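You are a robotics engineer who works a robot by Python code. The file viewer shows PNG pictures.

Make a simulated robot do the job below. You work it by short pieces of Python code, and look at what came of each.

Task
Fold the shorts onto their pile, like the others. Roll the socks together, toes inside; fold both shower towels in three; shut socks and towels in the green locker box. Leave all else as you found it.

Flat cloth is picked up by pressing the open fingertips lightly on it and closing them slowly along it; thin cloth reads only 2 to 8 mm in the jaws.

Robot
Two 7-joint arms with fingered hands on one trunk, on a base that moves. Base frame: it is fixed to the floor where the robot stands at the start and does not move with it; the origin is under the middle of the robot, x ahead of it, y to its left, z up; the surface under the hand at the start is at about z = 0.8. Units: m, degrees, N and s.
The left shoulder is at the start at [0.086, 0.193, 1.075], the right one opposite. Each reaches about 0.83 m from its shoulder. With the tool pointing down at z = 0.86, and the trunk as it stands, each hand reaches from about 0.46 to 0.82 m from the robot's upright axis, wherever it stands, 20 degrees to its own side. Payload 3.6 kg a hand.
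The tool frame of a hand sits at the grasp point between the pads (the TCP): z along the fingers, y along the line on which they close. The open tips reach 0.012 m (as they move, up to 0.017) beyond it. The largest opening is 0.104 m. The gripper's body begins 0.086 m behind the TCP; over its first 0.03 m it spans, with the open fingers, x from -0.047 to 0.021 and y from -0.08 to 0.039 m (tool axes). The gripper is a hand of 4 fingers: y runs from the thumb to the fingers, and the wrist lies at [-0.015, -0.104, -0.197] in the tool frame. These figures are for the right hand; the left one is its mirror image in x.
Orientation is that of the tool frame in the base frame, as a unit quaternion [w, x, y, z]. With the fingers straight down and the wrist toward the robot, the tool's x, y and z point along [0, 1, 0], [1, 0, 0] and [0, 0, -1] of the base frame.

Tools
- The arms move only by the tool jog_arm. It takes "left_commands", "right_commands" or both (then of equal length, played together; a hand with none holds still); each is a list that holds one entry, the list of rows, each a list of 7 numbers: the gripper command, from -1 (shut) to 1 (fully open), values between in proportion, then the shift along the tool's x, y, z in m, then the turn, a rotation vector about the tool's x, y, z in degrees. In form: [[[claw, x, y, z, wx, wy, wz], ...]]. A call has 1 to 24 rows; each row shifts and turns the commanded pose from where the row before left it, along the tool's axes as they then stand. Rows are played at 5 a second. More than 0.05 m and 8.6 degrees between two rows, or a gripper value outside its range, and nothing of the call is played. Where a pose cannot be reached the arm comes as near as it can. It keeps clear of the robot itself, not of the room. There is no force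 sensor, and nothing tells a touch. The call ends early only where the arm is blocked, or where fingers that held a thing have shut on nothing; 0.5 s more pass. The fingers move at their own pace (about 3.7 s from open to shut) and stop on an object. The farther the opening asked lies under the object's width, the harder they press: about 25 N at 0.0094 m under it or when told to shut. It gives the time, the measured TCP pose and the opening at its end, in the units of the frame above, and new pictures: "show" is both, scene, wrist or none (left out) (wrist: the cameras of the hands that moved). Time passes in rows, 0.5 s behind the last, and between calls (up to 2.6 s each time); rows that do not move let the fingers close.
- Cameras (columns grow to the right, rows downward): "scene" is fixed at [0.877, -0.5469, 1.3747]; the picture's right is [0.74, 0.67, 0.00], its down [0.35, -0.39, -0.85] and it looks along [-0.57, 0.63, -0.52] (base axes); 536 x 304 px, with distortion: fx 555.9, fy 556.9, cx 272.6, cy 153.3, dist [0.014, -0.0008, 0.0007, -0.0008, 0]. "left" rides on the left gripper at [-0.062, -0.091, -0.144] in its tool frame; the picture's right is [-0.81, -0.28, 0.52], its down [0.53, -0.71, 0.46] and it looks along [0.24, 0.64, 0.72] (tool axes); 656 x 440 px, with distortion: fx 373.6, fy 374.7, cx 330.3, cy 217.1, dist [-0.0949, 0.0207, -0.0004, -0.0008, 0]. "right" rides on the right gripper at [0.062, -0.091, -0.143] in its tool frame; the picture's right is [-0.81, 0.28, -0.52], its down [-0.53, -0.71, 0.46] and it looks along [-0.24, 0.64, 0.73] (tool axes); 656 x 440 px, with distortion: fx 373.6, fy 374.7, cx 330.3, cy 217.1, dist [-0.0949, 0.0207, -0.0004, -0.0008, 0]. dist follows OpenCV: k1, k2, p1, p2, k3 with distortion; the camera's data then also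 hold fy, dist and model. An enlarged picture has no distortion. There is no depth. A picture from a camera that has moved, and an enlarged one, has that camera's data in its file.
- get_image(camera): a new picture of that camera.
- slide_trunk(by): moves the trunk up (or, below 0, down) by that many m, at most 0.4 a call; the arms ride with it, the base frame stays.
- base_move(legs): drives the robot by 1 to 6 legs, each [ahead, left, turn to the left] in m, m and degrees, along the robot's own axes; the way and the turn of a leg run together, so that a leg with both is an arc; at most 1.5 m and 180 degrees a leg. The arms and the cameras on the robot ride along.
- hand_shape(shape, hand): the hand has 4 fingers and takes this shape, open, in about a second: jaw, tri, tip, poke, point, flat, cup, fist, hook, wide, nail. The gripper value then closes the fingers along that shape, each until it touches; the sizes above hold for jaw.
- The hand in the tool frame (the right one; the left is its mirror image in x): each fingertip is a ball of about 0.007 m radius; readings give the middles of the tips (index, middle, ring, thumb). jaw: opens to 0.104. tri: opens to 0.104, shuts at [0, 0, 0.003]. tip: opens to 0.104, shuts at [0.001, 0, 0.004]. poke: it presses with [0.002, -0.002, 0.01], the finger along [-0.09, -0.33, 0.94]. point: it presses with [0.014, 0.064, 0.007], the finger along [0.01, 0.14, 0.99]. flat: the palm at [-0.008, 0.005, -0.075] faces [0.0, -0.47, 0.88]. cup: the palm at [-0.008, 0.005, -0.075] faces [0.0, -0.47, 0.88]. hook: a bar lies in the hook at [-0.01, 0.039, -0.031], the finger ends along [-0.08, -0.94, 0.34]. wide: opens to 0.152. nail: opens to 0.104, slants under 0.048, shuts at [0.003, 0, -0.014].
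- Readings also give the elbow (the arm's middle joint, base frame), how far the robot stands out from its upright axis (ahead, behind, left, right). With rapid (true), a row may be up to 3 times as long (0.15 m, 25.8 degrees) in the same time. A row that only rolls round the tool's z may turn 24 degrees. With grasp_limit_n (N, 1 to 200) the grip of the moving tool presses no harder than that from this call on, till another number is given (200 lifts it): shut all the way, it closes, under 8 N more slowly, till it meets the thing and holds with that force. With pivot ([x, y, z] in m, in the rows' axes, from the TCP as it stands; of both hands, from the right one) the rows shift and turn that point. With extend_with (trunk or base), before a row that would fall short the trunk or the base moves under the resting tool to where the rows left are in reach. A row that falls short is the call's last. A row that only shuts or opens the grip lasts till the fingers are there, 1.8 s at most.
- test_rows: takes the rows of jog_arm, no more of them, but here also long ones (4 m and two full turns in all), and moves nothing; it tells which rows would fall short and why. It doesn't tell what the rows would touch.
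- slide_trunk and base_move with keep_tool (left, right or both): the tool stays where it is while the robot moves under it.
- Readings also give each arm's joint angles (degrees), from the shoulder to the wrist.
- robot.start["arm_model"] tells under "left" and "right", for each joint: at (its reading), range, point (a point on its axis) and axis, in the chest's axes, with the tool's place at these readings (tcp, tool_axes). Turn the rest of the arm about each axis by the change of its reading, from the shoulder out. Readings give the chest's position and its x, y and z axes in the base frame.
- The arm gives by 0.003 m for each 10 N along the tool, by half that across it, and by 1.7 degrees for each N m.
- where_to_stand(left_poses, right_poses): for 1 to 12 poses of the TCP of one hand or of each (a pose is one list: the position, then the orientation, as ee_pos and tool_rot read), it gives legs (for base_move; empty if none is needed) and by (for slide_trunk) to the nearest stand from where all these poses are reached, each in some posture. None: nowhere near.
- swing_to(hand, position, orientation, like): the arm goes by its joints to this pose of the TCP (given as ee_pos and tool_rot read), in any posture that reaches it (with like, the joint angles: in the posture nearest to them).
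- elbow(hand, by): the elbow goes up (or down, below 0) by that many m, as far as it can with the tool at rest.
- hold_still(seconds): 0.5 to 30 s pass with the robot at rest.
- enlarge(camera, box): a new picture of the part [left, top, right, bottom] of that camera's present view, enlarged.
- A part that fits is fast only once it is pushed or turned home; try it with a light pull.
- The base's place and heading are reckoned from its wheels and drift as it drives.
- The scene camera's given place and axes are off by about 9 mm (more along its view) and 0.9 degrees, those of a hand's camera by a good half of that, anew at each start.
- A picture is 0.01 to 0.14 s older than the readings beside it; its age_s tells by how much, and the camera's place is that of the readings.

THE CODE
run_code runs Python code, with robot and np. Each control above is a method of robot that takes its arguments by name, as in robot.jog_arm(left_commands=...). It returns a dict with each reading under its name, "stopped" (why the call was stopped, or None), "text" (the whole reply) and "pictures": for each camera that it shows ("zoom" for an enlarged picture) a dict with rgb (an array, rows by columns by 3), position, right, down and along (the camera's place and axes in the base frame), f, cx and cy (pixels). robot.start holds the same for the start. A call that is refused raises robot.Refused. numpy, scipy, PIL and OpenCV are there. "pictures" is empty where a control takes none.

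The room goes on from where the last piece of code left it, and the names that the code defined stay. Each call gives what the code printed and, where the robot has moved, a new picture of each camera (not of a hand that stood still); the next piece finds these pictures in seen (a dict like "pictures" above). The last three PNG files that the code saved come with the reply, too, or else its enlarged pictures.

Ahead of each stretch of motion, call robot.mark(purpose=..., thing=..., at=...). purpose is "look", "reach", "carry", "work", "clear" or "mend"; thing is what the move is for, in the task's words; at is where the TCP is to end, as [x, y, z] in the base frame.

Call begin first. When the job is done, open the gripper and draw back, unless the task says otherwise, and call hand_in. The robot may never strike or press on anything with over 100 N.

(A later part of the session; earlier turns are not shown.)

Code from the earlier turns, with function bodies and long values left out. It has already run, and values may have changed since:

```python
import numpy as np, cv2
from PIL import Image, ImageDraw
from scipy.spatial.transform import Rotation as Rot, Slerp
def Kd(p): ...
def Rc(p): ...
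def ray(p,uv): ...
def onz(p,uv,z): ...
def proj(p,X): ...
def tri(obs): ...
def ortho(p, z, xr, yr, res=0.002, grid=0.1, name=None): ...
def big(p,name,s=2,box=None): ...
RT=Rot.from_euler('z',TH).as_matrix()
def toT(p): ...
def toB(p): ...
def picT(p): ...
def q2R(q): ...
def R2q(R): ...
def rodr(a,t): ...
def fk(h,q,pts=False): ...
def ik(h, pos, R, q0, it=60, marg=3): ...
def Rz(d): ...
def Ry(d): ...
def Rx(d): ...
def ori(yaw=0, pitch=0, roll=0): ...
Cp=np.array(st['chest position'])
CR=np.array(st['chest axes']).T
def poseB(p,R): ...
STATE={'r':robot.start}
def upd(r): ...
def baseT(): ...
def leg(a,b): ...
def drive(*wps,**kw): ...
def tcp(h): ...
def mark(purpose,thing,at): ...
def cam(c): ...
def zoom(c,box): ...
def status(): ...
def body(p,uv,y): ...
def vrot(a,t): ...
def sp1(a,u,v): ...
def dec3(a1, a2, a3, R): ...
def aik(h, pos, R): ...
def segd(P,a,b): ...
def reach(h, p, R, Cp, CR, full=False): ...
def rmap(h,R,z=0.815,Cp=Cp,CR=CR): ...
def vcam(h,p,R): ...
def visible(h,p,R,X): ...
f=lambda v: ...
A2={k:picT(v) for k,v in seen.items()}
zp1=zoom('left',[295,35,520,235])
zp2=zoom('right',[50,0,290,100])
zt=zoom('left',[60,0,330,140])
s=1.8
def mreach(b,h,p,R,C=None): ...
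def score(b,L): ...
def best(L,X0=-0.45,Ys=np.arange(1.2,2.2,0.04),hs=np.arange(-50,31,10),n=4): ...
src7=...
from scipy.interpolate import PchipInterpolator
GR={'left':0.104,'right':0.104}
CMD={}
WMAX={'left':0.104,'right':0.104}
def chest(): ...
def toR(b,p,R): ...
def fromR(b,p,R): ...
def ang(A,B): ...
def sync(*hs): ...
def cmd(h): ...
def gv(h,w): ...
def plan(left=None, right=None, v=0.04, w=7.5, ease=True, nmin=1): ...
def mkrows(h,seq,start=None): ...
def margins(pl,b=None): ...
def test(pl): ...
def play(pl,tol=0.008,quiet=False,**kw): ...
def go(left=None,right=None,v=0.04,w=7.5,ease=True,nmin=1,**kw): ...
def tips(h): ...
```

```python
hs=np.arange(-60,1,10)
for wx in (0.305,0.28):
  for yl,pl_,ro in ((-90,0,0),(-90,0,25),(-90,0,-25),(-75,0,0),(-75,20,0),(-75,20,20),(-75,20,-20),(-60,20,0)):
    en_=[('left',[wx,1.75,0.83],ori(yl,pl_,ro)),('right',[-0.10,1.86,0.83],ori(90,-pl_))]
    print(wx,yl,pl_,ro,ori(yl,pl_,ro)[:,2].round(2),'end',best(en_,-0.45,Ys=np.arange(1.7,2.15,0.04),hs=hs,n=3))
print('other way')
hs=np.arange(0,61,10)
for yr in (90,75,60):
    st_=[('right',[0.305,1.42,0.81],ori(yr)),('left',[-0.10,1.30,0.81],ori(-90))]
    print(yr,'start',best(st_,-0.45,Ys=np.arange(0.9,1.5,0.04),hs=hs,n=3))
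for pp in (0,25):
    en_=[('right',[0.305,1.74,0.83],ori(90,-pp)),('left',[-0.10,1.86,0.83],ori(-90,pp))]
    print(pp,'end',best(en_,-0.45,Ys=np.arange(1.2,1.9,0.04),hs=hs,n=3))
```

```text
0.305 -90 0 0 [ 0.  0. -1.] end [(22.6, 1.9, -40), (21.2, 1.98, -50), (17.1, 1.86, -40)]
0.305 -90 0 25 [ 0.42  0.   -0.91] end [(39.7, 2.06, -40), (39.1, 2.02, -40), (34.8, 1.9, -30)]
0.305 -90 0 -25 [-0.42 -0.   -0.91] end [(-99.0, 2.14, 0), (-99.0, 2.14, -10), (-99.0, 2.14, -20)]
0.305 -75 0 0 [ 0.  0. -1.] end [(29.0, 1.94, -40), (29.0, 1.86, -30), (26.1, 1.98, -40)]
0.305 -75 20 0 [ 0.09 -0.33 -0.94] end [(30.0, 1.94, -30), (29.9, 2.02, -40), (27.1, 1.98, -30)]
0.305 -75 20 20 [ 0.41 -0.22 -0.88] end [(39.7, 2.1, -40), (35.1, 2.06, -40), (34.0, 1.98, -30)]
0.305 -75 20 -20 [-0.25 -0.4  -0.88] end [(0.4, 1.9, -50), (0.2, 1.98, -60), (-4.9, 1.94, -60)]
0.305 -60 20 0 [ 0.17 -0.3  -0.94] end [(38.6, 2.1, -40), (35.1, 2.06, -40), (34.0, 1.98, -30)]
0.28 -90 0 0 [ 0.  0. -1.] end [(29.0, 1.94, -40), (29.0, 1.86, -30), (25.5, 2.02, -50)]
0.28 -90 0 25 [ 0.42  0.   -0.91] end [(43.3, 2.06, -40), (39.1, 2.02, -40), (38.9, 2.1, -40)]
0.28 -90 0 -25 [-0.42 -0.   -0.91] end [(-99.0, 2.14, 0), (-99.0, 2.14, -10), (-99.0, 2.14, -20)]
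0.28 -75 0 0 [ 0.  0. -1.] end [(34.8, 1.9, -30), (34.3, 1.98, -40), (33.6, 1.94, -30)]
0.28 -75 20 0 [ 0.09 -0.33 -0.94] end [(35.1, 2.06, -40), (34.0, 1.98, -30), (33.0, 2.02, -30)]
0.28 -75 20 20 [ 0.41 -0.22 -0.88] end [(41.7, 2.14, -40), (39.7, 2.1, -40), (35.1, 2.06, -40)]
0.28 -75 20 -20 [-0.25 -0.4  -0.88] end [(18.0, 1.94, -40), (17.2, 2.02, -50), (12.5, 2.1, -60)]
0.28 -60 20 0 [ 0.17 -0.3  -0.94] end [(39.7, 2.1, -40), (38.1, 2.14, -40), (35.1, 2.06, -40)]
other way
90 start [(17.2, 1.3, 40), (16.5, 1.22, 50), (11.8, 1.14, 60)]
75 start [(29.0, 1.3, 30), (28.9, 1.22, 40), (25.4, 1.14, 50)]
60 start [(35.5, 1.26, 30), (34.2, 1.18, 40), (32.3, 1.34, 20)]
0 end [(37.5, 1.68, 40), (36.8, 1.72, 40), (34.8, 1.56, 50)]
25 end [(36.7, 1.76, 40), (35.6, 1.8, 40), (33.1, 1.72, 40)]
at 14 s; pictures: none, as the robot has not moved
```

```python
hs=np.arange(20,56,5)
for X0 in (-0.45,-0.44):
  for yr,yl in ((90,-90),(80,-90),(80,-80)):
    st_=[('right',[0.315,1.425,0.815],ori(yr)),('left',[-0.095,1.305,0.815],ori(yl)),('right',[0.315,1.425,0.90],ori(yr)),('left',[-0.095,1.305,0.90],ori(yl))]
    print(X0,yr,yl,'start',best(st_,X0,Ys=np.arange(1.1,1.45,0.02),hs=hs,n=4))
en_=[('right',[0.315,1.72,0.83],ori(90,-25)),('left',[-0.095,1.84,0.83],ori(-90,25))]
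for hd in (30,35,40): print(hd,best(en_,-0.45,Ys=np.arange(1.4,1.9,0.02),hs=[hd],n=25))
```

```text
-0.45 90 -90 start [(14.9, 1.22, 50), (14.5, 1.26, 45), (14.4, 1.28, 45), (14.2, 1.32, 40)]
-0.45 80 -90 start [(23.4, 1.26, 40), (23.3, 1.3, 35), (22.7, 1.22, 45), (21.0, 1.18, 50)]
-0.45 80 -80 start [(25.4, 1.26, 40), (25.1, 1.22, 45), (23.8, 1.18, 50), (23.3, 1.3, 35)]
-0.44 90 -90 start [(21.4, 1.28, 40), (21.2, 1.24, 45), (20.2, 1.2, 50), (18.4, 1.26, 45)]
-0.44 80 -90 start [(27.4, 1.28, 35), (27.4, 1.24, 40), (26.5, 1.2, 45), (24.6, 1.22, 40)]
-0.44 80 -80 start [(29.5, 1.24, 40), (29.1, 1.28, 35), (29.1, 1.2, 45), (27.5, 1.16, 50)]
30 [(-99.0, 1.88, 30), (-99.0, 1.86, 30), (-99.0, 1.84, 30), (-99.0, 1.82, 30), (-99.0, 1.8, 30), (-99.0, 1.78, 30), (-99.0, 1.76, 30), (-99.0, 1.74, 30), (-99.0, 1.72, 30), (-99.0, 1.7, 30), (-99.0, 1.68, 30), (-99.0, 1.66, 30), (-99.0, 1.64, 30), (-99.0, 1.62, 30), (-99.0, 1.6, 30), (-99.0, 1.58, 30), (-99.0, 1.56, 30), (-99.0, 1.54, 30), (-99.0, 1.52, 30), (-99.0, 1.5, 30), (-99.0, 1.48, 30), (-99.0, 1.46, 30), (-99.0, 1.44, 30), (-99.0, 1.42, 30), (-99.0, 1.4, 30)]
35 [(20.8, 1.82, 35), (20.3, 1.8, 35), (20.0, 1.84, 35), (18.4, 1.78, 35), (17.5, 1.86, 35), (13.3, 1.76, 35), (-99.0, 1.88, 35), (-99.0, 1.74, 35), (-99.0, 1.72, 35), (-99.0, 1.7, 35), (-99.0, 1.68, 35), (-99.0, 1.66, 35), (-99.0, 1.64, 35), (-99.0, 1.62, 35), (-99.0, 1.6, 35), (-99.0, 1.58, 35), (-99.0, 1.56, 35), (-99.0, 1.54, 35), (-99.0, 1.52, 35), (-99.0, 1.5, 35), (-99.0, 1.48, 35), (-99.0, 1.46, 35), (-99.0, 1.44, 35), (-99.0, 1.42, 35), (-99.0, 1.4, 35)]
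40 [(31.9, 1.8, 40), (31.6, 1.78, 40), (30.5, 1.76, 40), (30.0, 1.82, 40), (28.7, 1.74, 40), (27.4, 1.84, 40), (25.8, 1.72, 40), (24.6, 1.86, 40), (21.9, 1.88, 40), (21.2, 1.7, 40), (-99.0, 1.68, 40), (-99.0, 1.66, 40), (-99.0, 1.64, 40), (-99.0, 1.62, 40), (-99.0, 1.6, 40), (-99.0, 1.58, 40), (-99.0, 1.56, 40), (-99.0, 1.54, 40), (-99.0, 1.52, 40), (-99.0, 1.5, 40), (-99.0, 1.48, 40), (-99.0, 1.46, 40), (-99.0, 1.44, 40), (-99.0, 1.42, 40), (-99.0, 1.4, 40)]
at 14 s; pictures: none, as the robot has not moved
```

```python
for o in ((90,0,-20),(90,-15,-20),(90,-20,-30),(80,-20,-25)):
    en_=[('right',[0.315,1.72,0.83],ori(*o)),('left',[-0.095,1.84,0.83],ori(-90,25))]
    print(o,ori(*o)[:,2].round(2))
    for hd in (30,35,40,45):
        print('  ',hd,[(round(Y,2),int(mreach((-0.44,Y,hd),*en_[0])),int(mreach((-0.44,Y,hd),*en_[1]))) for Y in np.arange(1.3,1.7,0.05)])
st_=[('right',[0.315,1.44,0.815],ori(82)),('left',[-0.095,1.32,0.815],ori(-88))]
for hd in (30,35,40,45):
    print(' start ',hd,[(round(Y,2),int(mreach((-0.44,Y,hd),*st_[0])),int(mreach((-0.44,Y,hd),*st_[1]))) for Y in np.arange(1.2,1.45,0.03)])
```

```text
(90, 0, -20) [ 0.34 -0.   -0.94]
   30 [(np.float64(1.3), -99, -99), (np.float64(1.35), -99, -99), (np.float64(1.4), -99, 13), (np.float64(1.45), -99, 21), (np.float64(1.5), 36, 26), (np.float64(1.55), 49, 32), (np.float64(1.6), 56, 37), (np.float64(1.65), 60, 38)]
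   35 [(np.float64(1.3), -99, -99), (np.float64(1.35), -99, -99), (np.float64(1.4), -99, 10), (np.float64(1.45), 31, 19), (np.float64(1.5), 47, 25), (np.float64(1.55), 56, 31), (np.float64(1.6), 62, 36), (np.float64(1.65), 62, 37)]
   40 [(np.float64(1.3), -99, -99), (np.float64(1.35), -99, -99), (np.float64(1.4), 19, 3), (np.float64(1.45), 43, 17), (np.float64(1.5), 54, 24), (np.float64(1.55), 62, 30), (np.float64(1.6), 63, 35), (np.float64(1.65), 63, 36)]
   45 [(np.float64(1.3), -99, -99), (np.float64(1.35), -99, -99), (np.float64(1.4), 36, -99), (np.float64(1.45), 51, 13), (np.float64(1.5), 60, 22), (np.float64(1.55), 64, 27), (np.float64(1.6), 64, 33), (np.float64(1.65), 62, 38)]
(90, -15, -20) [ 0.34 -0.24 -0.91]
   30 [(np.float64(1.3), -99, -99), (np.float64(1.35), -99, -99), (np.float64(1.4), -99, 13), (np.float64(1.45), -99, 21), (np.float64(1.5), -99, 26), (np.float64(1.55), 37, 32), (np.float64(1.6), 49, 37), (np.float64(1.65), 52, 38)]
   35 [(np.float64(1.3), -99, -99), (np.float64(1.35), -99, -99), (np.float64(1.4), -99, 10), (np.float64(1.45), -99, 19), (np.float64(1.5), 31, 25), (np.float64(1.55), 47, 31), (np.float64(1.6), 53, 36), (np.float64(1.65), 53, 37)]
   40 [(np.float64(1.3), -99, -99), (np.float64(1.35), -99, -99), (np.float64(1.4), -99, 3), (np.float64(1.45), 20, 17), (np.float64(1.5), 43, 24), (np.float64(1.55), 53, 30), (np.float64(1.6), 53, 35), (np.float64(1.65), 52, 36)]
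   45 [(np.float64(1.3), -99, -99), (np.float64(1.35), -99, -99), (np.float64(1.4), -99, -99), (np.float64(1.45), 36, 13), (np.float64(1.5), 51, 22), (np.float64(1.55), 53, 27), (np.float64(1.6), 52, 33), (np.float64(1.65), 55, 38)]
(90, -20, -30) [ 0.5  -0.3  -0.81]
   30 [(np.float64(1.3), -99, -99), (np.float64(1.35), -99, -99), (np.float64(1.4), -99, 13), (np.float64(1.45), -99, 21), (np.float64(1.5), 35, 26), (np.float64(1.55), 51, 32), (np.float64(1.6), 54, 37), (np.float64(1.65), 54, 38)]
   35 [(np.float64(1.3), -99, -99), (np.float64(1.35), -99, -99), (np.float64(1.4), -99, 10), (np.float64(1.45), 24, 19), (np.float64(1.5), 46, 25), (np.float64(1.55), 54, 31), (np.float64(1.6), 53, 36), (np.float64(1.65), 55, 37)]
   40 [(np.float64(1.3), -99, -99), (np.float64(1.35), -99, -99), (np.float64(1.4), -99, 3), (np.float64(1.45), 39, 17), (np.float64(1.5), 53, 24), (np.float64(1.55), 53, 30), (np.float64(1.6), 55, 35), (np.float64(1.65), 55, 36)]
   45 [(np.float64(1.3), -99, -99), (np.float64(1.35), -99, -99), (np.float64(1.4), 28, -99), (np.float64(1.45), 49, 13), (np.float64(1.5), 54, 22), (np.float64(1.55), 54, 27), (np.float64(1.6), 54, 33), (np.float64(1.65), 56, 38)]
(80, -20, -25) [ 0.36 -0.38 -0.85]
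   30 [(np.float64(1.3), -99, -99), (np.float64(1.35), -99, -99), (np.float64(1.4), -99, 13), (np.float64(1.45), -99, 21), (np.float64(1.5), -99, 26), (np.float64(1.55), 41, 32), (np.float64(1.6), 50, 37), (np.float64(1.65), 51, 38)]
   35 [(np.float64(1.3), -99, -99), (np.float64(1.35), -99, -99), (np.float64(1.4), -99, 10), (np.float64(1.45), -99, 19), (np.float64(1.5), 35, 25), (np.float64(1.55), 51, 31), (np.float64(1.6), 52, 36), (np.float64(1.65), 52, 37)]
   40 [(np.float64(1.3), -99, -99), (np.float64(1.35), -99, -99), (np.float64(1.4), -99, 3), (np.float64(1.45), 23, 17), (np.float64(1.5), 46, 24), (np.float64(1.55), 51, 30), (np.float64(1.6), 51, 35), (np.float64(1.65), 51, 36)]
   45 [(np.float64(1.3), -99, -99), (np.float64(1.35), -99, -99), (np.float64(1.4), -99, -99), (np.float64(1.45), 38, 13), (np.float64(1.5), 50, 22), (np.float64(1.55), 50, 27), (np.float64(1.6), 50, 33), (np.float64(1.65), 53, 38)]
 start  30 [(np.float64(1.2), -99, 31), (np.float64(1.23), -99, 31), (np.float64(1.26), -99, 32), (np.float64(1.29), -99, 33), (np.float64(1.32), -99, 29), (np.float64(1.35), 23, 24), (np.float64(1.38), 29, 19), (np.float64(1.41), 32, 14), (np.float64(1.44), 34, 9)]
 start  35 [(np.float64(1.2), -99, 36), (np.float64(1.23), -99, 36), (np.float64(1.26), -99, 33), (np.float64(1.29), 23, 28), (np.float64(1.32), 31, 23), (np.float64(1.35), 36, 18), (np.float64(1.38), 39, 13), (np.float64(1.41), 41, 8), (np.float64(1.44), 42, 3)]
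 start  40 [(np.float64(1.2), -99, 35), (np.float64(1.23), 13, 31), (np.float64(1.26), 29, 27), (np.float64(1.29), 36, 22), (np.float64(1.32), 41, 18), (np.float64(1.35), 44, 13), (np.float64(1.38), 46, 8), (np.float64(1.41), 47, 3), (np.float64(1.44), 45, -1)]
 start  45 [(np.float64(1.2), 20, 28), (np.float64(1.23), 32, 25), (np.float64(1.26), 39, 21), (np.float64(1.29), 44, 16), (np.float64(1.32), 47, 12), (np.float64(1.35), 49, 7), (np.float64(1.38), 49, 3), (np.float64(1.41), 47, -1), (np.float64(1.44), 45, -6)]
at 14 s; pictures: none, as the robot has not moved
```

```python
mark('reach','shorts',[-0.03,1.65,1.108])
r=drive((-0.44,1.32,36))
print(r['text'][:300])
status()
```

```text
legs [[0.022, -0.279, -7.5]] base [-0.4397  1.3217 36.5   ]
time_s: 17.6
left_ee_pos: [1.5705, -0.544, 1.1082]
left_tool_rot: [0.0, 0.99, 0.144, 0.0]
left_grip_width: 0.1037
left_shape: jaw
left_fingertips: [[-0.0065, 0.0581, 0.0033], [0.011, 0.0591, 0.0043], [0.0284, 0.0598, 0.0001], [0.0005, -0.0586, 0.0024]]
left_joint angles: [150.0, 25.5, -79.9, 97.3, 8
t 17.6 base [-0.4397  1.3217 36.5   ] chest [-0.384   1.3647  1.0866] trunk [-0.305, 0.231]
left [-0.0259  1.6618  1.1082] z [ 0.  0. -1.] y [0.8033 0.5955 0.    ] w 0.1037 q [150.0, 25.5, -79.9, 97.3, 80.8, -96.5, 70.4] elb [-0.3394  1.7718  1.209 ]
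right [0.1396 1.2669 1.0636] z [ 0.0018  0.0009 -1.    ] y [0.8045 0.594  0.002 ] w 0.1037 q [60.7, 116.6, -8.5, 115.3, 107.6, -62.2, 21.4] elb [-0.1167  0.9727  1.21  ]
at 18 s; pictures: scene, right, left
```

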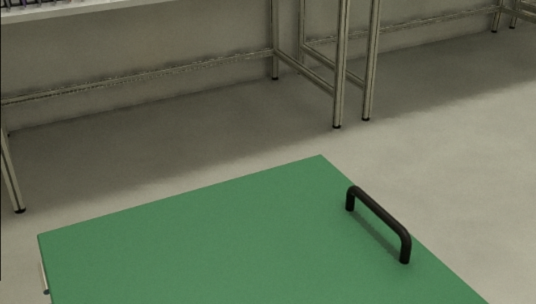

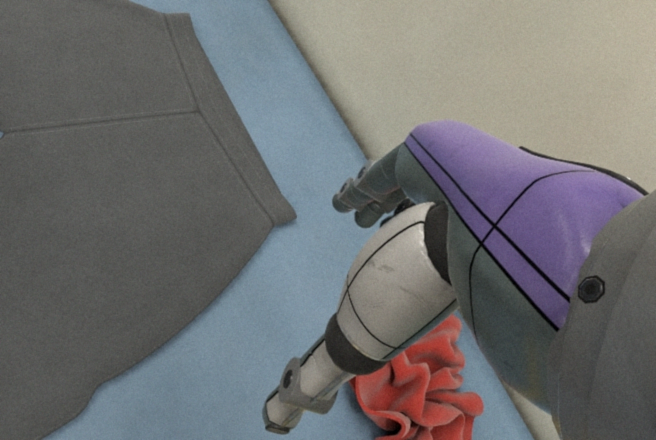

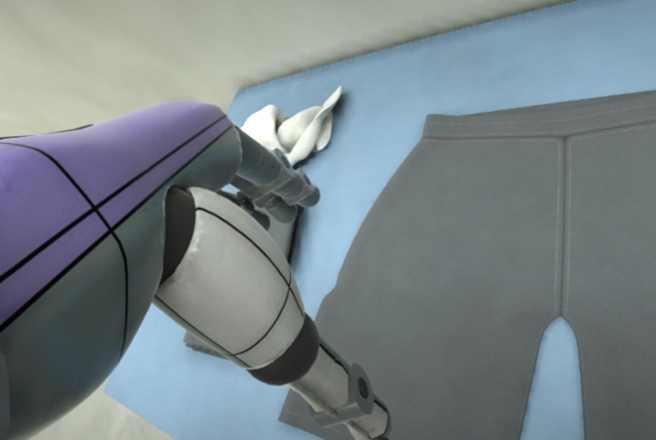

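```python
A3={k:picT(v) for k,v in seen.items()}
a=ortho(A3['left'],0.802,(-0.25,0.5),(1.1,2.0),0.00125,0.05)
b=ortho(A3['right'],0.802,(-0.25,0.5),(1.1,2.0),0.00125,0.05)
Image.fromarray(np.hstack([a,b])).save('o1.png')
z=zoom('right',[170,80,340,260]); big(z,'z1.png',1.6)
print(tri([(A3['left'],(427,115)),(A3['right'],(190,13))]), tri([(A3['left'],(565,137)),(A3['right'],(200,112))]))
print(onz(A3['right'],[(297,217),(275,227),(190,13),(200,112),(2,135),(100,386),(85,410)],0.802))
```

```text
(array([0.3489, 1.7766, 0.8107]), [0.0012304462565145122, 0.0012304462565148717]) (array([0.2844, 1.5785, 0.8021]), [0.0005578875743516476, 0.0005578875743518915])
[[0.3461 1.3847 0.802 ]
 [0.3053 1.3813 0.802 ]
 [0.3543 1.7865 0.802 ]
 [0.2838 1.5782 0.802 ]
 [0.0517 1.5742 0.802 ]
 [0.0565 1.2942 0.802 ]
 [0.0392 1.2812 0.802 ]]
at 18 s; pictures: o1.png, z1.png
```

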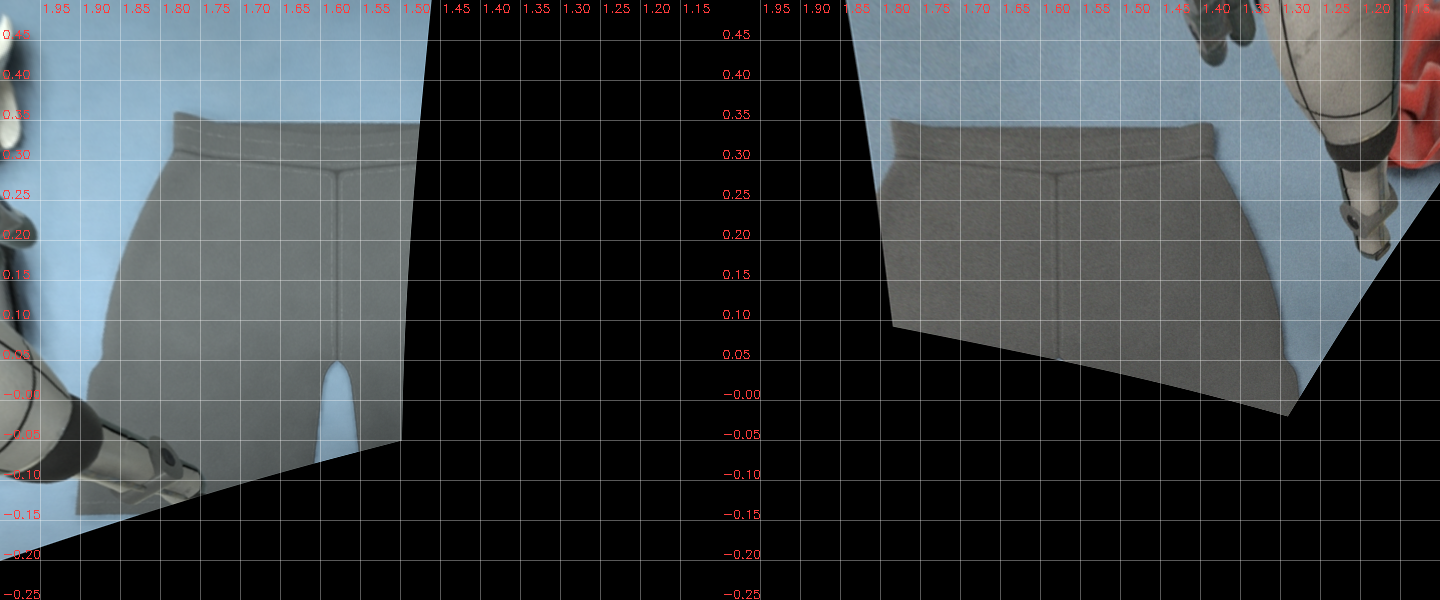

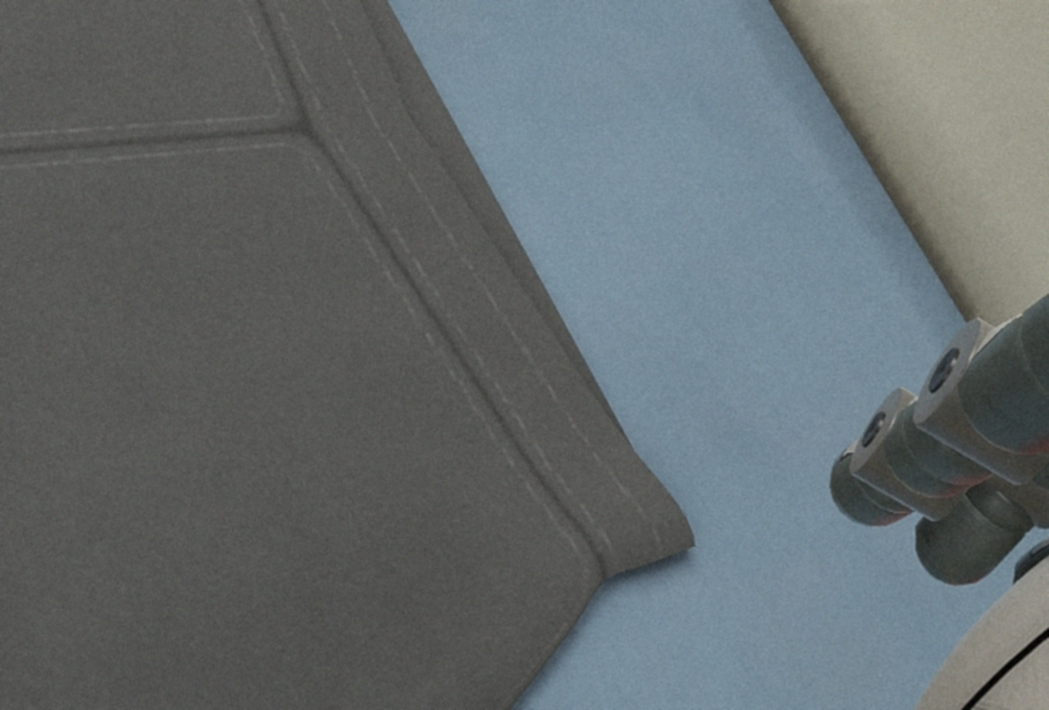

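```python
sync()
pl=plan(left=[([-0.04,1.42,0.99],ori(-35),0.07),([-0.108,1.292,0.88],ori(-88),0.045)],
        right=[([0.25,1.35,0.99],ori(64),0.07),([0.308,1.403,0.88],ori(83),0.045)])
margins(pl); r=test(pl)
```

```text
left 18 rows, margins [20, 20, 23, 26, 26, 31, 32, 31, 31, 32, 32, 31, 29, 26, 24, 21, 19, 17]
right 18 rows, margins [30, 33, 36, 39, 42, 43, 44, 41, 40, 40, 41, 41, 41, 44, 44, 45, 45, 45]
TEST: every row is in reach
left fingertips at the last pose, as now bent (base frame): [[1.198, -0.316, 0.877], [1.191, -0.332, 0.876], [1.185, -0.348, 0.88], [1.307, -0.358, 0.878]]
right fingertips at the last pose, as now bent (base frame): [[1.267, -0.791, 0.877], [1.26, -0.806, 0.876], [1.253, -0.821, 0.88], [1.16, -0.743, 0.878]]
at 18 s; pictures: scene
```

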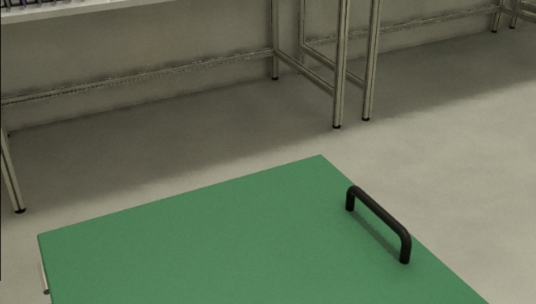

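```python
mark('reach','shorts',[0.308,1.403,0.812])
play(pl); status()
print(STATE['r']['left_fingertips'],STATE['r']['right_fingertips'])
```

```text
left at [-0.1081  1.2918  0.8797] err [-0.1 -0.2 -0.3] mm 0.2 deg, width 0.0445
right at [0.3081 1.4029 0.8793] err [ 0.1 -0.1 -0.7] mm 0.2 deg, width 0.0449
t 21.7 base [-0.4395  1.3215 36.5   ] chest [-0.3836  1.3644  1.0864] trunk [-0.305, 0.231]
left [-0.1081  1.2918  0.8797] z [ 0.0022  0.0033 -1.    ] y [ 0.0353 -0.9994 -0.0032] w 0.0445 q [121.1, -5.4, -87.4, 105.5, 97.5, -57.9, -16.2] elb [-0.2027  1.6651  1.061 ]
right [0.3081 1.4029 0.8793] z [-0.0016  0.0012 -1.    ] y [0.1187 0.9929 0.001 ] w 0.0449 q [-42.1, 130.8, 57.8, 48.1, 144.7, -60.3, -63.8] elb [0.0518 1.1735 1.114 ]
[[-0.0061, 0.0286, 0.0043], [0.0115, 0.0301, 0.0038], [0.0272, 0.0305, 0.0001], [-0.0002, -0.0299, 0.0034]] [[0.0058, 0.0291, 0.0042], [-0.0106, 0.0313, 0.0039], [-0.0261, 0.0316, 0.0001], [-0.0002, -0.0289, 0.003]]
at 22 s; pictures: scene, right, left
```

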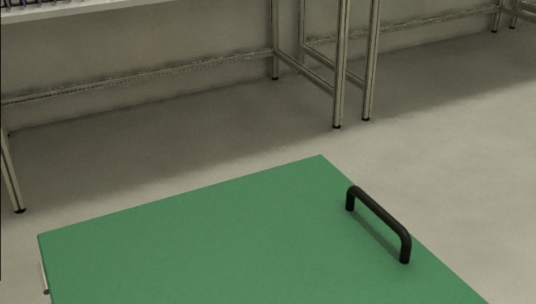

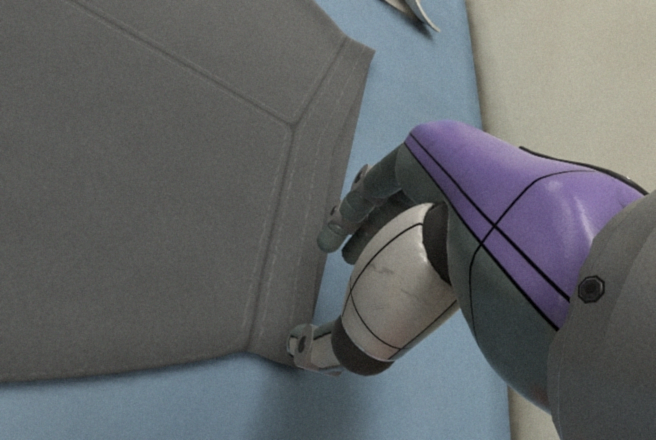

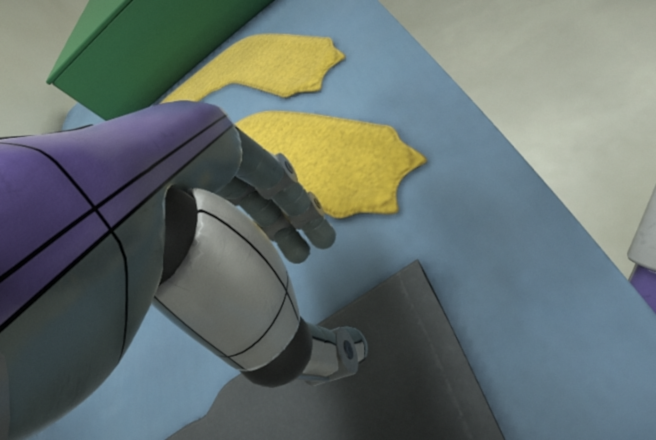

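```python
A4={k:picT(v) for k,v in seen.items()}
print('hem',onz(A4['left'],[(419,260),(390,277),(330,315),(503,438)],0.806))
print('waist',onz(A4['right'],[(246,352),(285,365),(200,358),(100,372),(292,125)],0.806))
print('tri waist seam',tri([(A4['right'],(246,352)),(A3['right'],(275,227))]),tri([(A4['right'],(292,125)),(A3['right'],(200,112)),(A3['left'],(565,137))]))
def overlay(p,pts,name,s=2,box=None):
    im=Image.fromarray(p['rgb']).resize((p['rgb'].shape[1]*s,p['rgb'].shape[0]*s),Image.LANCZOS); d=ImageDraw.Draw(im)
    for u in proj(p,np.array(pts,float)):
        if np.isfinite(u[0]): x,y=(u+0.5)*s; d.ellipse([x-3,y-3,x+3,y+3],outline=(255,0,0),width=2)
    im.save(name)
for h in ('left','right'):
    t=tips(h); t2=t.copy(); t2[:,2]=0.802
    overlay(A4[h],np.vstack([t,t2]),h+'.png'); print(t)
```

```text
hem [[-0.1426  1.2622  0.806 ]
 [-0.1203  1.263   0.806 ]
 [-0.0704  1.2668  0.806 ]
 [-0.1424  1.3708  0.806 ]]
waist [[0.2975 1.3814 0.806 ]
 [0.3233 1.3821 0.806 ]
 [0.2735 1.3696 0.806 ]
 [0.23   1.3471 0.806 ]
 [0.2749 1.5755 0.806 ]]
tri waist seam (array([0.2936, 1.3769, 0.8193]), [0.0006397767746816996, 0.0006397767746817395]) (array([0.2785, 1.576 , 0.8072]), [0.0038448139953168453, 0.002723372203082365, 0.003050523896287292])
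[[-0.1132  1.263   0.8753]
 [-0.0956  1.2622  0.8758]
 [-0.0799  1.2623  0.8796]
 [-0.1094  1.3217  0.8764]]
[[0.3058 1.4325 0.8751]
 [0.3223 1.4327 0.8754]
 [0.3377 1.4311 0.8792]
 [0.3048 1.3742 0.8763]]
at 22 s; pictures: left.png, right.png
```

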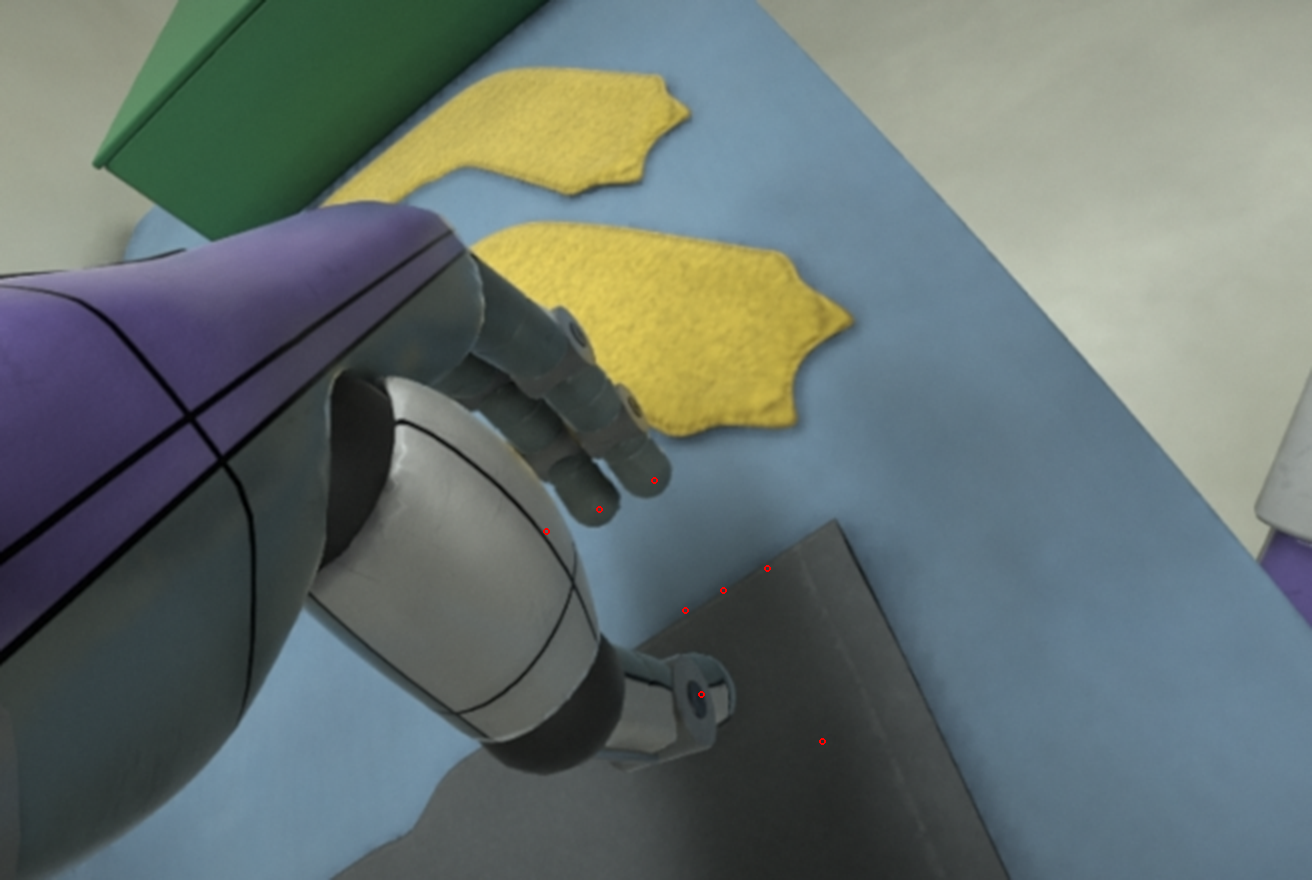

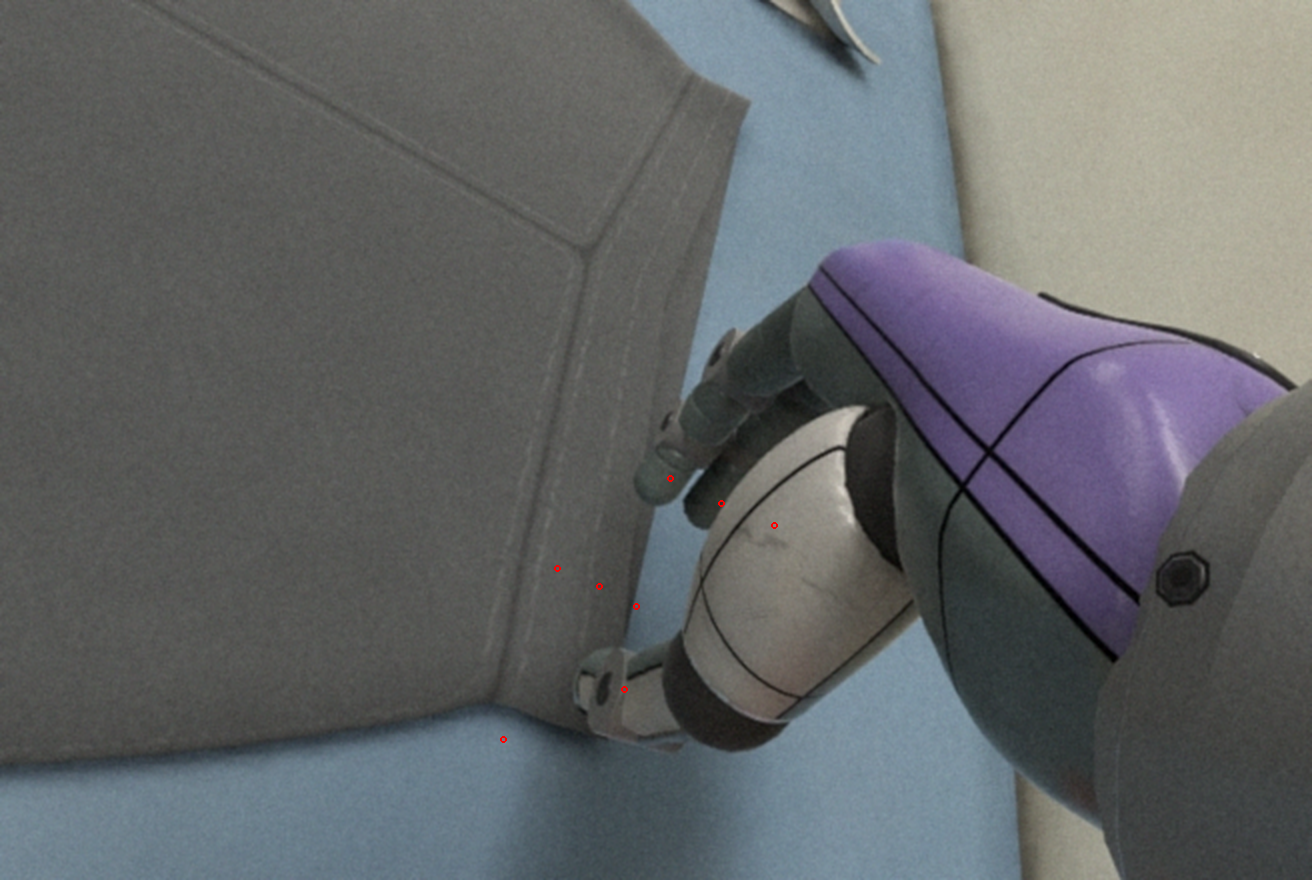

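```python
go(left=[([-0.113,1.287,0.835],),([-0.113,1.286,0.812],)],right=[([0.312,1.399,0.835],),([0.312,1.398,0.812],)],v=[0.025,0.008])
for h in ('left','right'): print(tips(h)); print(STATE['r'][h+'_fingertips'])
print(STATE['r']['text'][:200])
```

```text
left at [-0.1133  1.2855  0.813 ] err [-0.3 -0.5  1. ] mm 0.2 deg, width 0.0452
right at [0.3123 1.3982 0.814 ] err [0.3 0.2 2. ] mm 0.3 deg, width 0.0449
[[-0.1184  1.2567  0.8086]
 [-0.1007  1.2558  0.8091]
 [-0.085   1.256   0.8129]
 [-0.1149  1.3157  0.8102]]
[[-0.0061, 0.0286, 0.0043], [0.0115, 0.0301, 0.0038], [0.0272, 0.0305, 0.0001], [-0.0005, -0.0303, 0.0029]]
[[0.3101 1.4278 0.8099]
 [0.3266 1.4257 0.8099]
 [0.342  1.4265 0.8141]
 [0.3081 1.368  0.8111]]
[[0.0058, 0.0291, 0.0042], [-0.0109, 0.029, 0.0042], [-0.0261, 0.0316, 0.0001], [0.0005, -0.0305, 0.0028]]
time_s: 23.1
left_ee_pos: [1.2467, -0.3332, 0.813]
left_tool_rot: [0.0, -0.588, 0.809, -0.002]
left_grip_width: 0.0452
left_shape: jaw
left_fingertips: [[-0.0061, 0.0286, 0.0043], [0.0115, 0.0301, 0.0
at 23 s; pictures: scene, right, left
```

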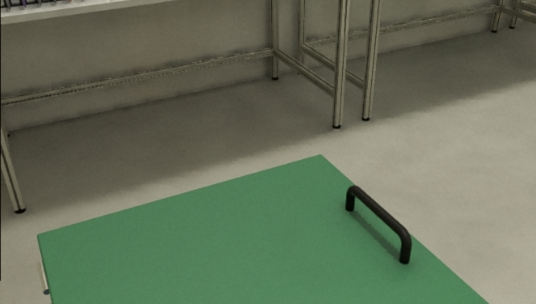

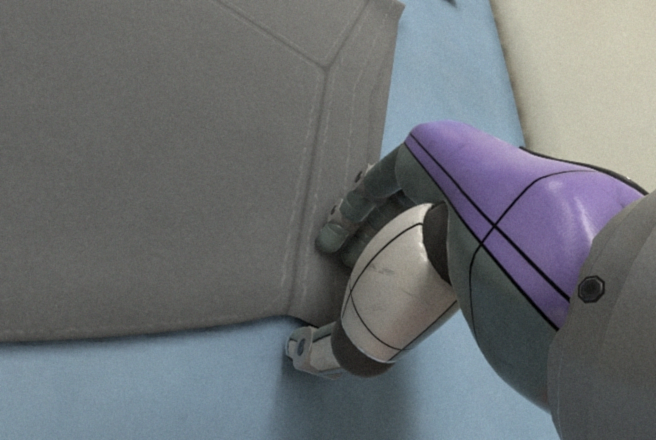

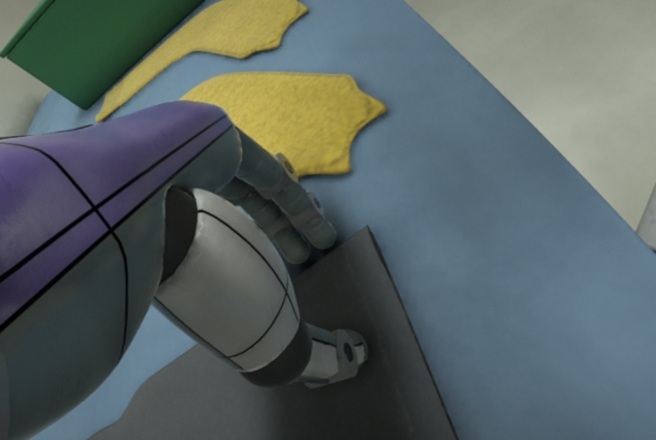

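```python
mark('reach','shorts',[0.314,1.418,0.813])
go(left=[([-0.113,1.305,0.812],None,0.0)],right=[([0.314,1.417,0.8125],None,0.0)],ease=False,nmin=10)
for h in ('left','right'): print(STATE['r'][h+'_fingertips'])
B={h:cam(h) for h in ('left','right')}
big(zoom('left',[230,170,450,400]),'z1.png',1.3); big(zoom('right',[230,170,450,400]),'z2.png',1.3)
```

```text
left at [-0.1132  1.3045  0.8127] err [-0.2 -0.5  0.7] mm 0.2 deg, width 0.0074
right at [0.3148 1.4164 0.8145] err [ 0.8 -0.6  2. ] mm 0.1 deg, width 0.0
[[-0.0031, 0.0119, 0.0034], [0.0106, 0.0084, 0.0006], [0.0271, 0.0065, -0.0001], [0.0005, -0.0002, -0.0017]]
[[0.0053, 0.0078, 0.0044], [-0.0102, 0.0052, 0.0038], [-0.0277, 0.003, 0.0012], [-0.0001, -0.0048, 0.0035]]
at 26 s; pictures: scene, right, left, z1.png, z2.png
```

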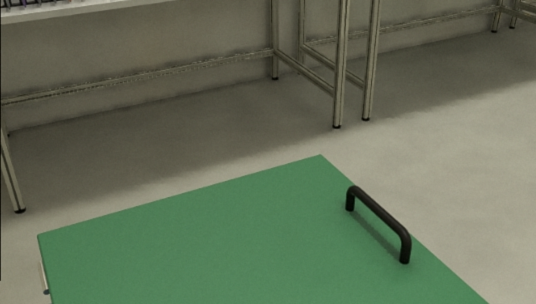

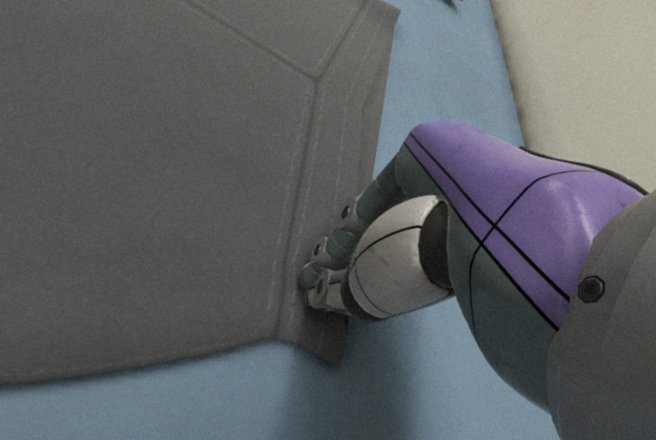

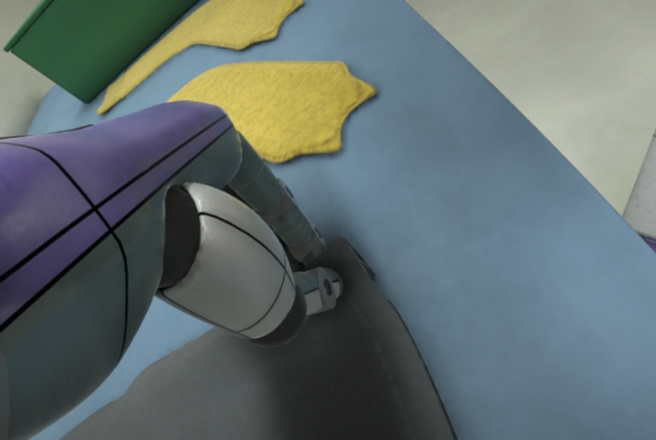

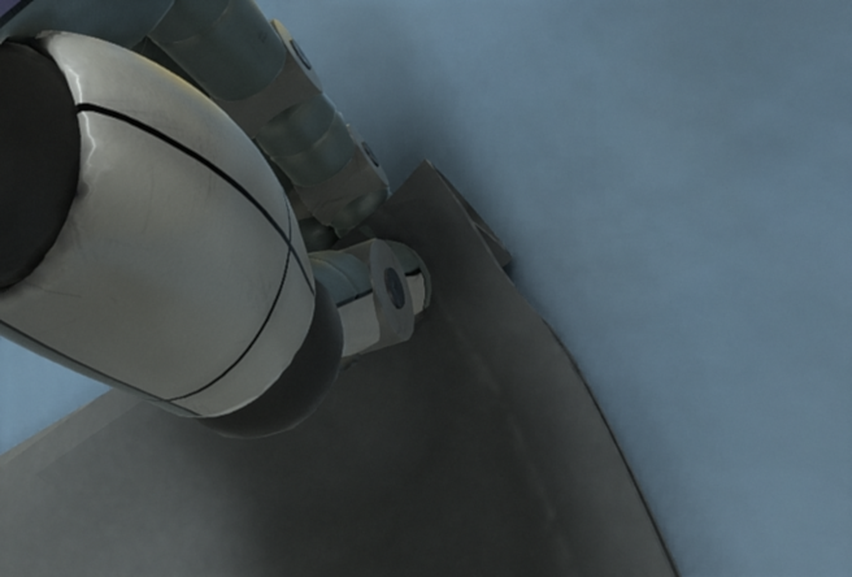

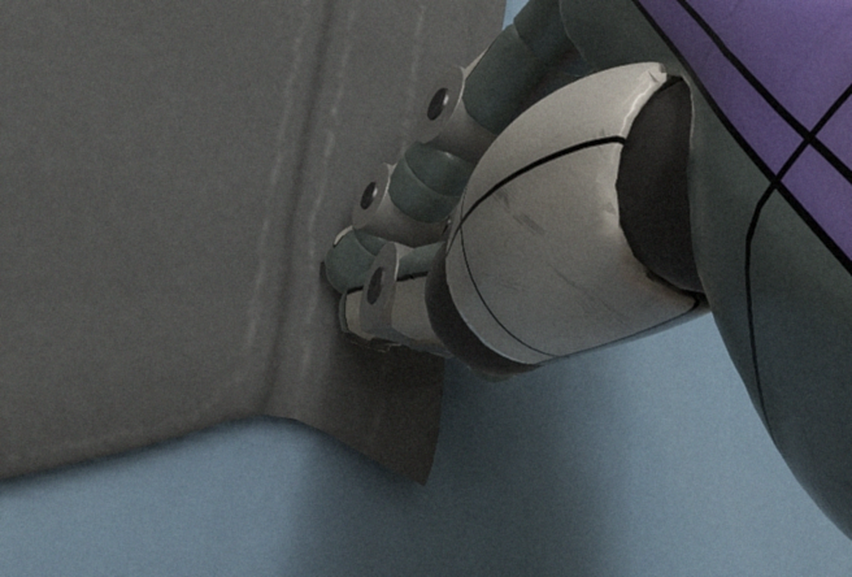

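```python
src8=r'''
def pinch_pose(yaw,w,cxy,zt,zf,pmax=14,roll=0):
    # pose whose thumb-tip middle is at height zt and finger-tip middle at zf; cxy: middle between the tips
    d=w+0.014; pitch=float(np.clip(np.degrees(np.arcsin(np.clip((zf-zt+0.0012)/d,-.9,.9))),-pmax,pmax))
    R=ori(yaw,pitch,roll); T=R@np.array([0,-d/2,0.003]); F=R@np.array([0,d/2,0.0042])
    z=max(zt-T[2],zf-F[2]); m=(T+F)/2
    return np.array([cxy[0]-m[0],cxy[1]-m[1],z]),R
def pinch_seq(yaw,w0,c0,c1,zt,zf,step=0.0045,pmax=14,hold=1,roll=0):
    n=int(np.ceil(w0/step)); seq=[]
    for i in range(n+1):
        a=i/n; w=w0*(1-a); al=max(0,(i-0.5)/n) if i<n else 1
        p,R=pinch_pose(yaw,max(w0*(1-al),0.006),np.array(c0)*(1-al)+np.array(c1)*al,zt,zf,pmax,roll); seq.append((p,R,w))
    return seq+[seq[-1]]*hold
'''
open('geo8.py','w').write(src8); exec(src8)
sq=pinch_seq(83,0.052,(0.312,1.400),(0.314,1.420),0.8055,0.8092)
print(sq[0][0],sq[-1][0])
mark('mend','shorts',sq[-1][0])
p0,Rr0,_=sq[0]
go(right=[([0.314,1.417,0.83],None,0.0),(p0+[0,0,0.022],Rr0,0.052),(p0,Rr0,0.052)],v=[0.015,0.02,0.008])
print(tips('right'))
play({'right':sq[1:]})
print(tips('right'))
big(zoom('right',[230,170,450,400]),'z2.png',1.3)
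```

```text
[0.312  1.3997 0.8109] [0.3139 1.4191 0.8109]
right at [0.3132 1.3993 0.8144] err [ 1.2 -0.4  3.5] mm 0.2 deg, width 0.0507
[[0.3116 1.4332 0.8136]
 [0.3279 1.4312 0.8137]
 [0.3448 1.4294 0.817 ]
 [0.3087 1.3648 0.8086]]
right at [0.3145 1.4181 0.8116] err [ 0.7 -1.   0.7] mm 0.2 deg, width 0.0086
[[0.3097 1.4305 0.8101]
 [0.3272 1.4262 0.8108]
 [0.3421 1.4209 0.8122]
 [0.3134 1.4138 0.8104]]
at 33 s; pictures: scene, right, z2.png
```

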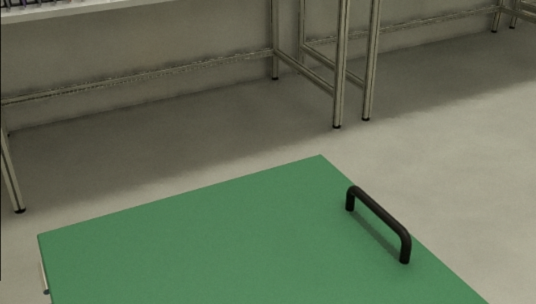

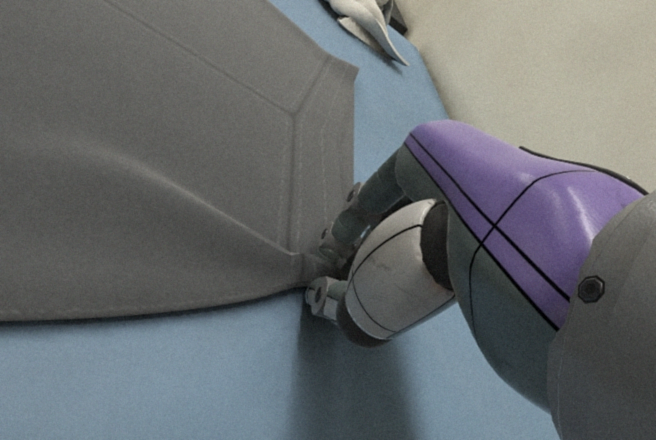

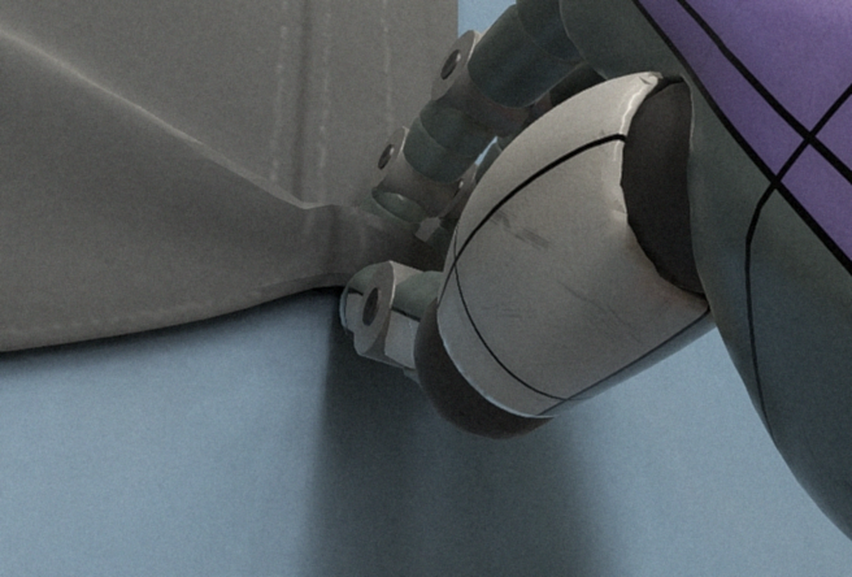

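```python
pl=plan(left=[([-0.110,1.365,0.925],ori(-88,3)),([-0.106,1.488,1.0],ori(-90,10))],
        right=[([0.313,1.445,0.865],ori(85,5,-5)),([0.311,1.488,0.90],ori(88,0,-12))],v=0.025)
margins(pl)
mark('work','shorts',[0.314,1.72,0.83])
play(pl)
```

```text
left 12 rows, margins [21, 23, 25, 27, 30, 32, 34, 34, 35, 37, 38, 37]
right 12 rows, margins [43, 45, 47, 48, 48, 49, 50, 50, 51, 50, 49, 50]
left at [-0.106   1.4878  1.0008] err [-0.  -0.2  0.8] mm 0.2 deg, width 0.0055
right at [0.3122 1.4871 0.8993] err [ 1.2 -0.9 -0.7] mm 0.3 deg, width 0.0
at 36 s; pictures: scene, right, left
```

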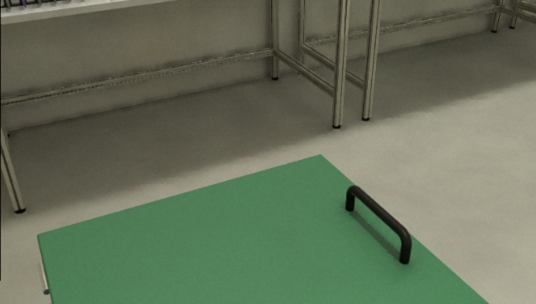

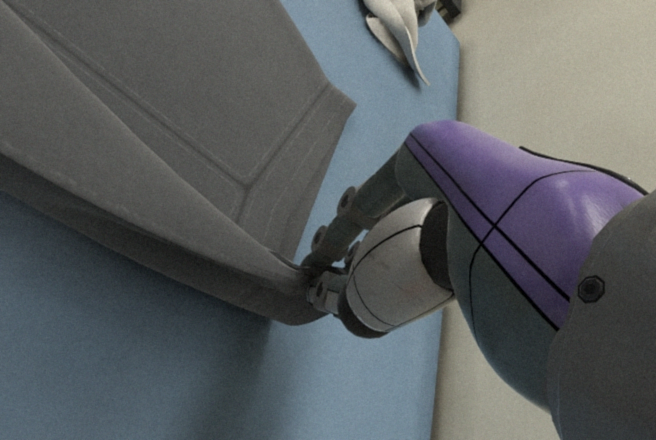

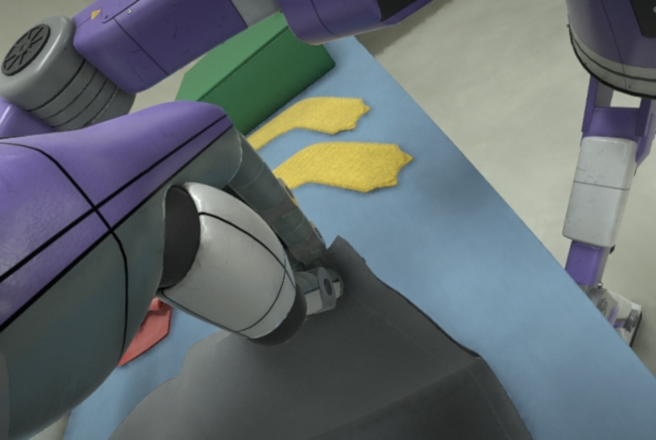

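```python
big(zoom('right',[230,170,450,400]),'z2.png',1.5); print(STATE['r']['right_fingertips'],STATE['r']['left_fingertips'])
print(onz(picT(seen['right']),[(357,104),(330,81),(247,190)],0.808))
```

```text
[[0.0081, 0.0093, 0.0058], [-0.012, 0.0078, 0.0042], [-0.0274, 0.0021, 0.0004], [-0.0001, -0.0014, 0.0011]] [[-0.0009, 0.0125, 0.0039], [0.0128, 0.0083, 0.0033], [0.0265, 0.0053, 0.0012], [-0.0003, 0.0003, -0.0017]]
[[0.3396 1.7783 0.808 ]
 [0.2971 1.77   0.808 ]
 [0.2773 1.5751 0.808 ]]
at 37 s; pictures: z2.png
```

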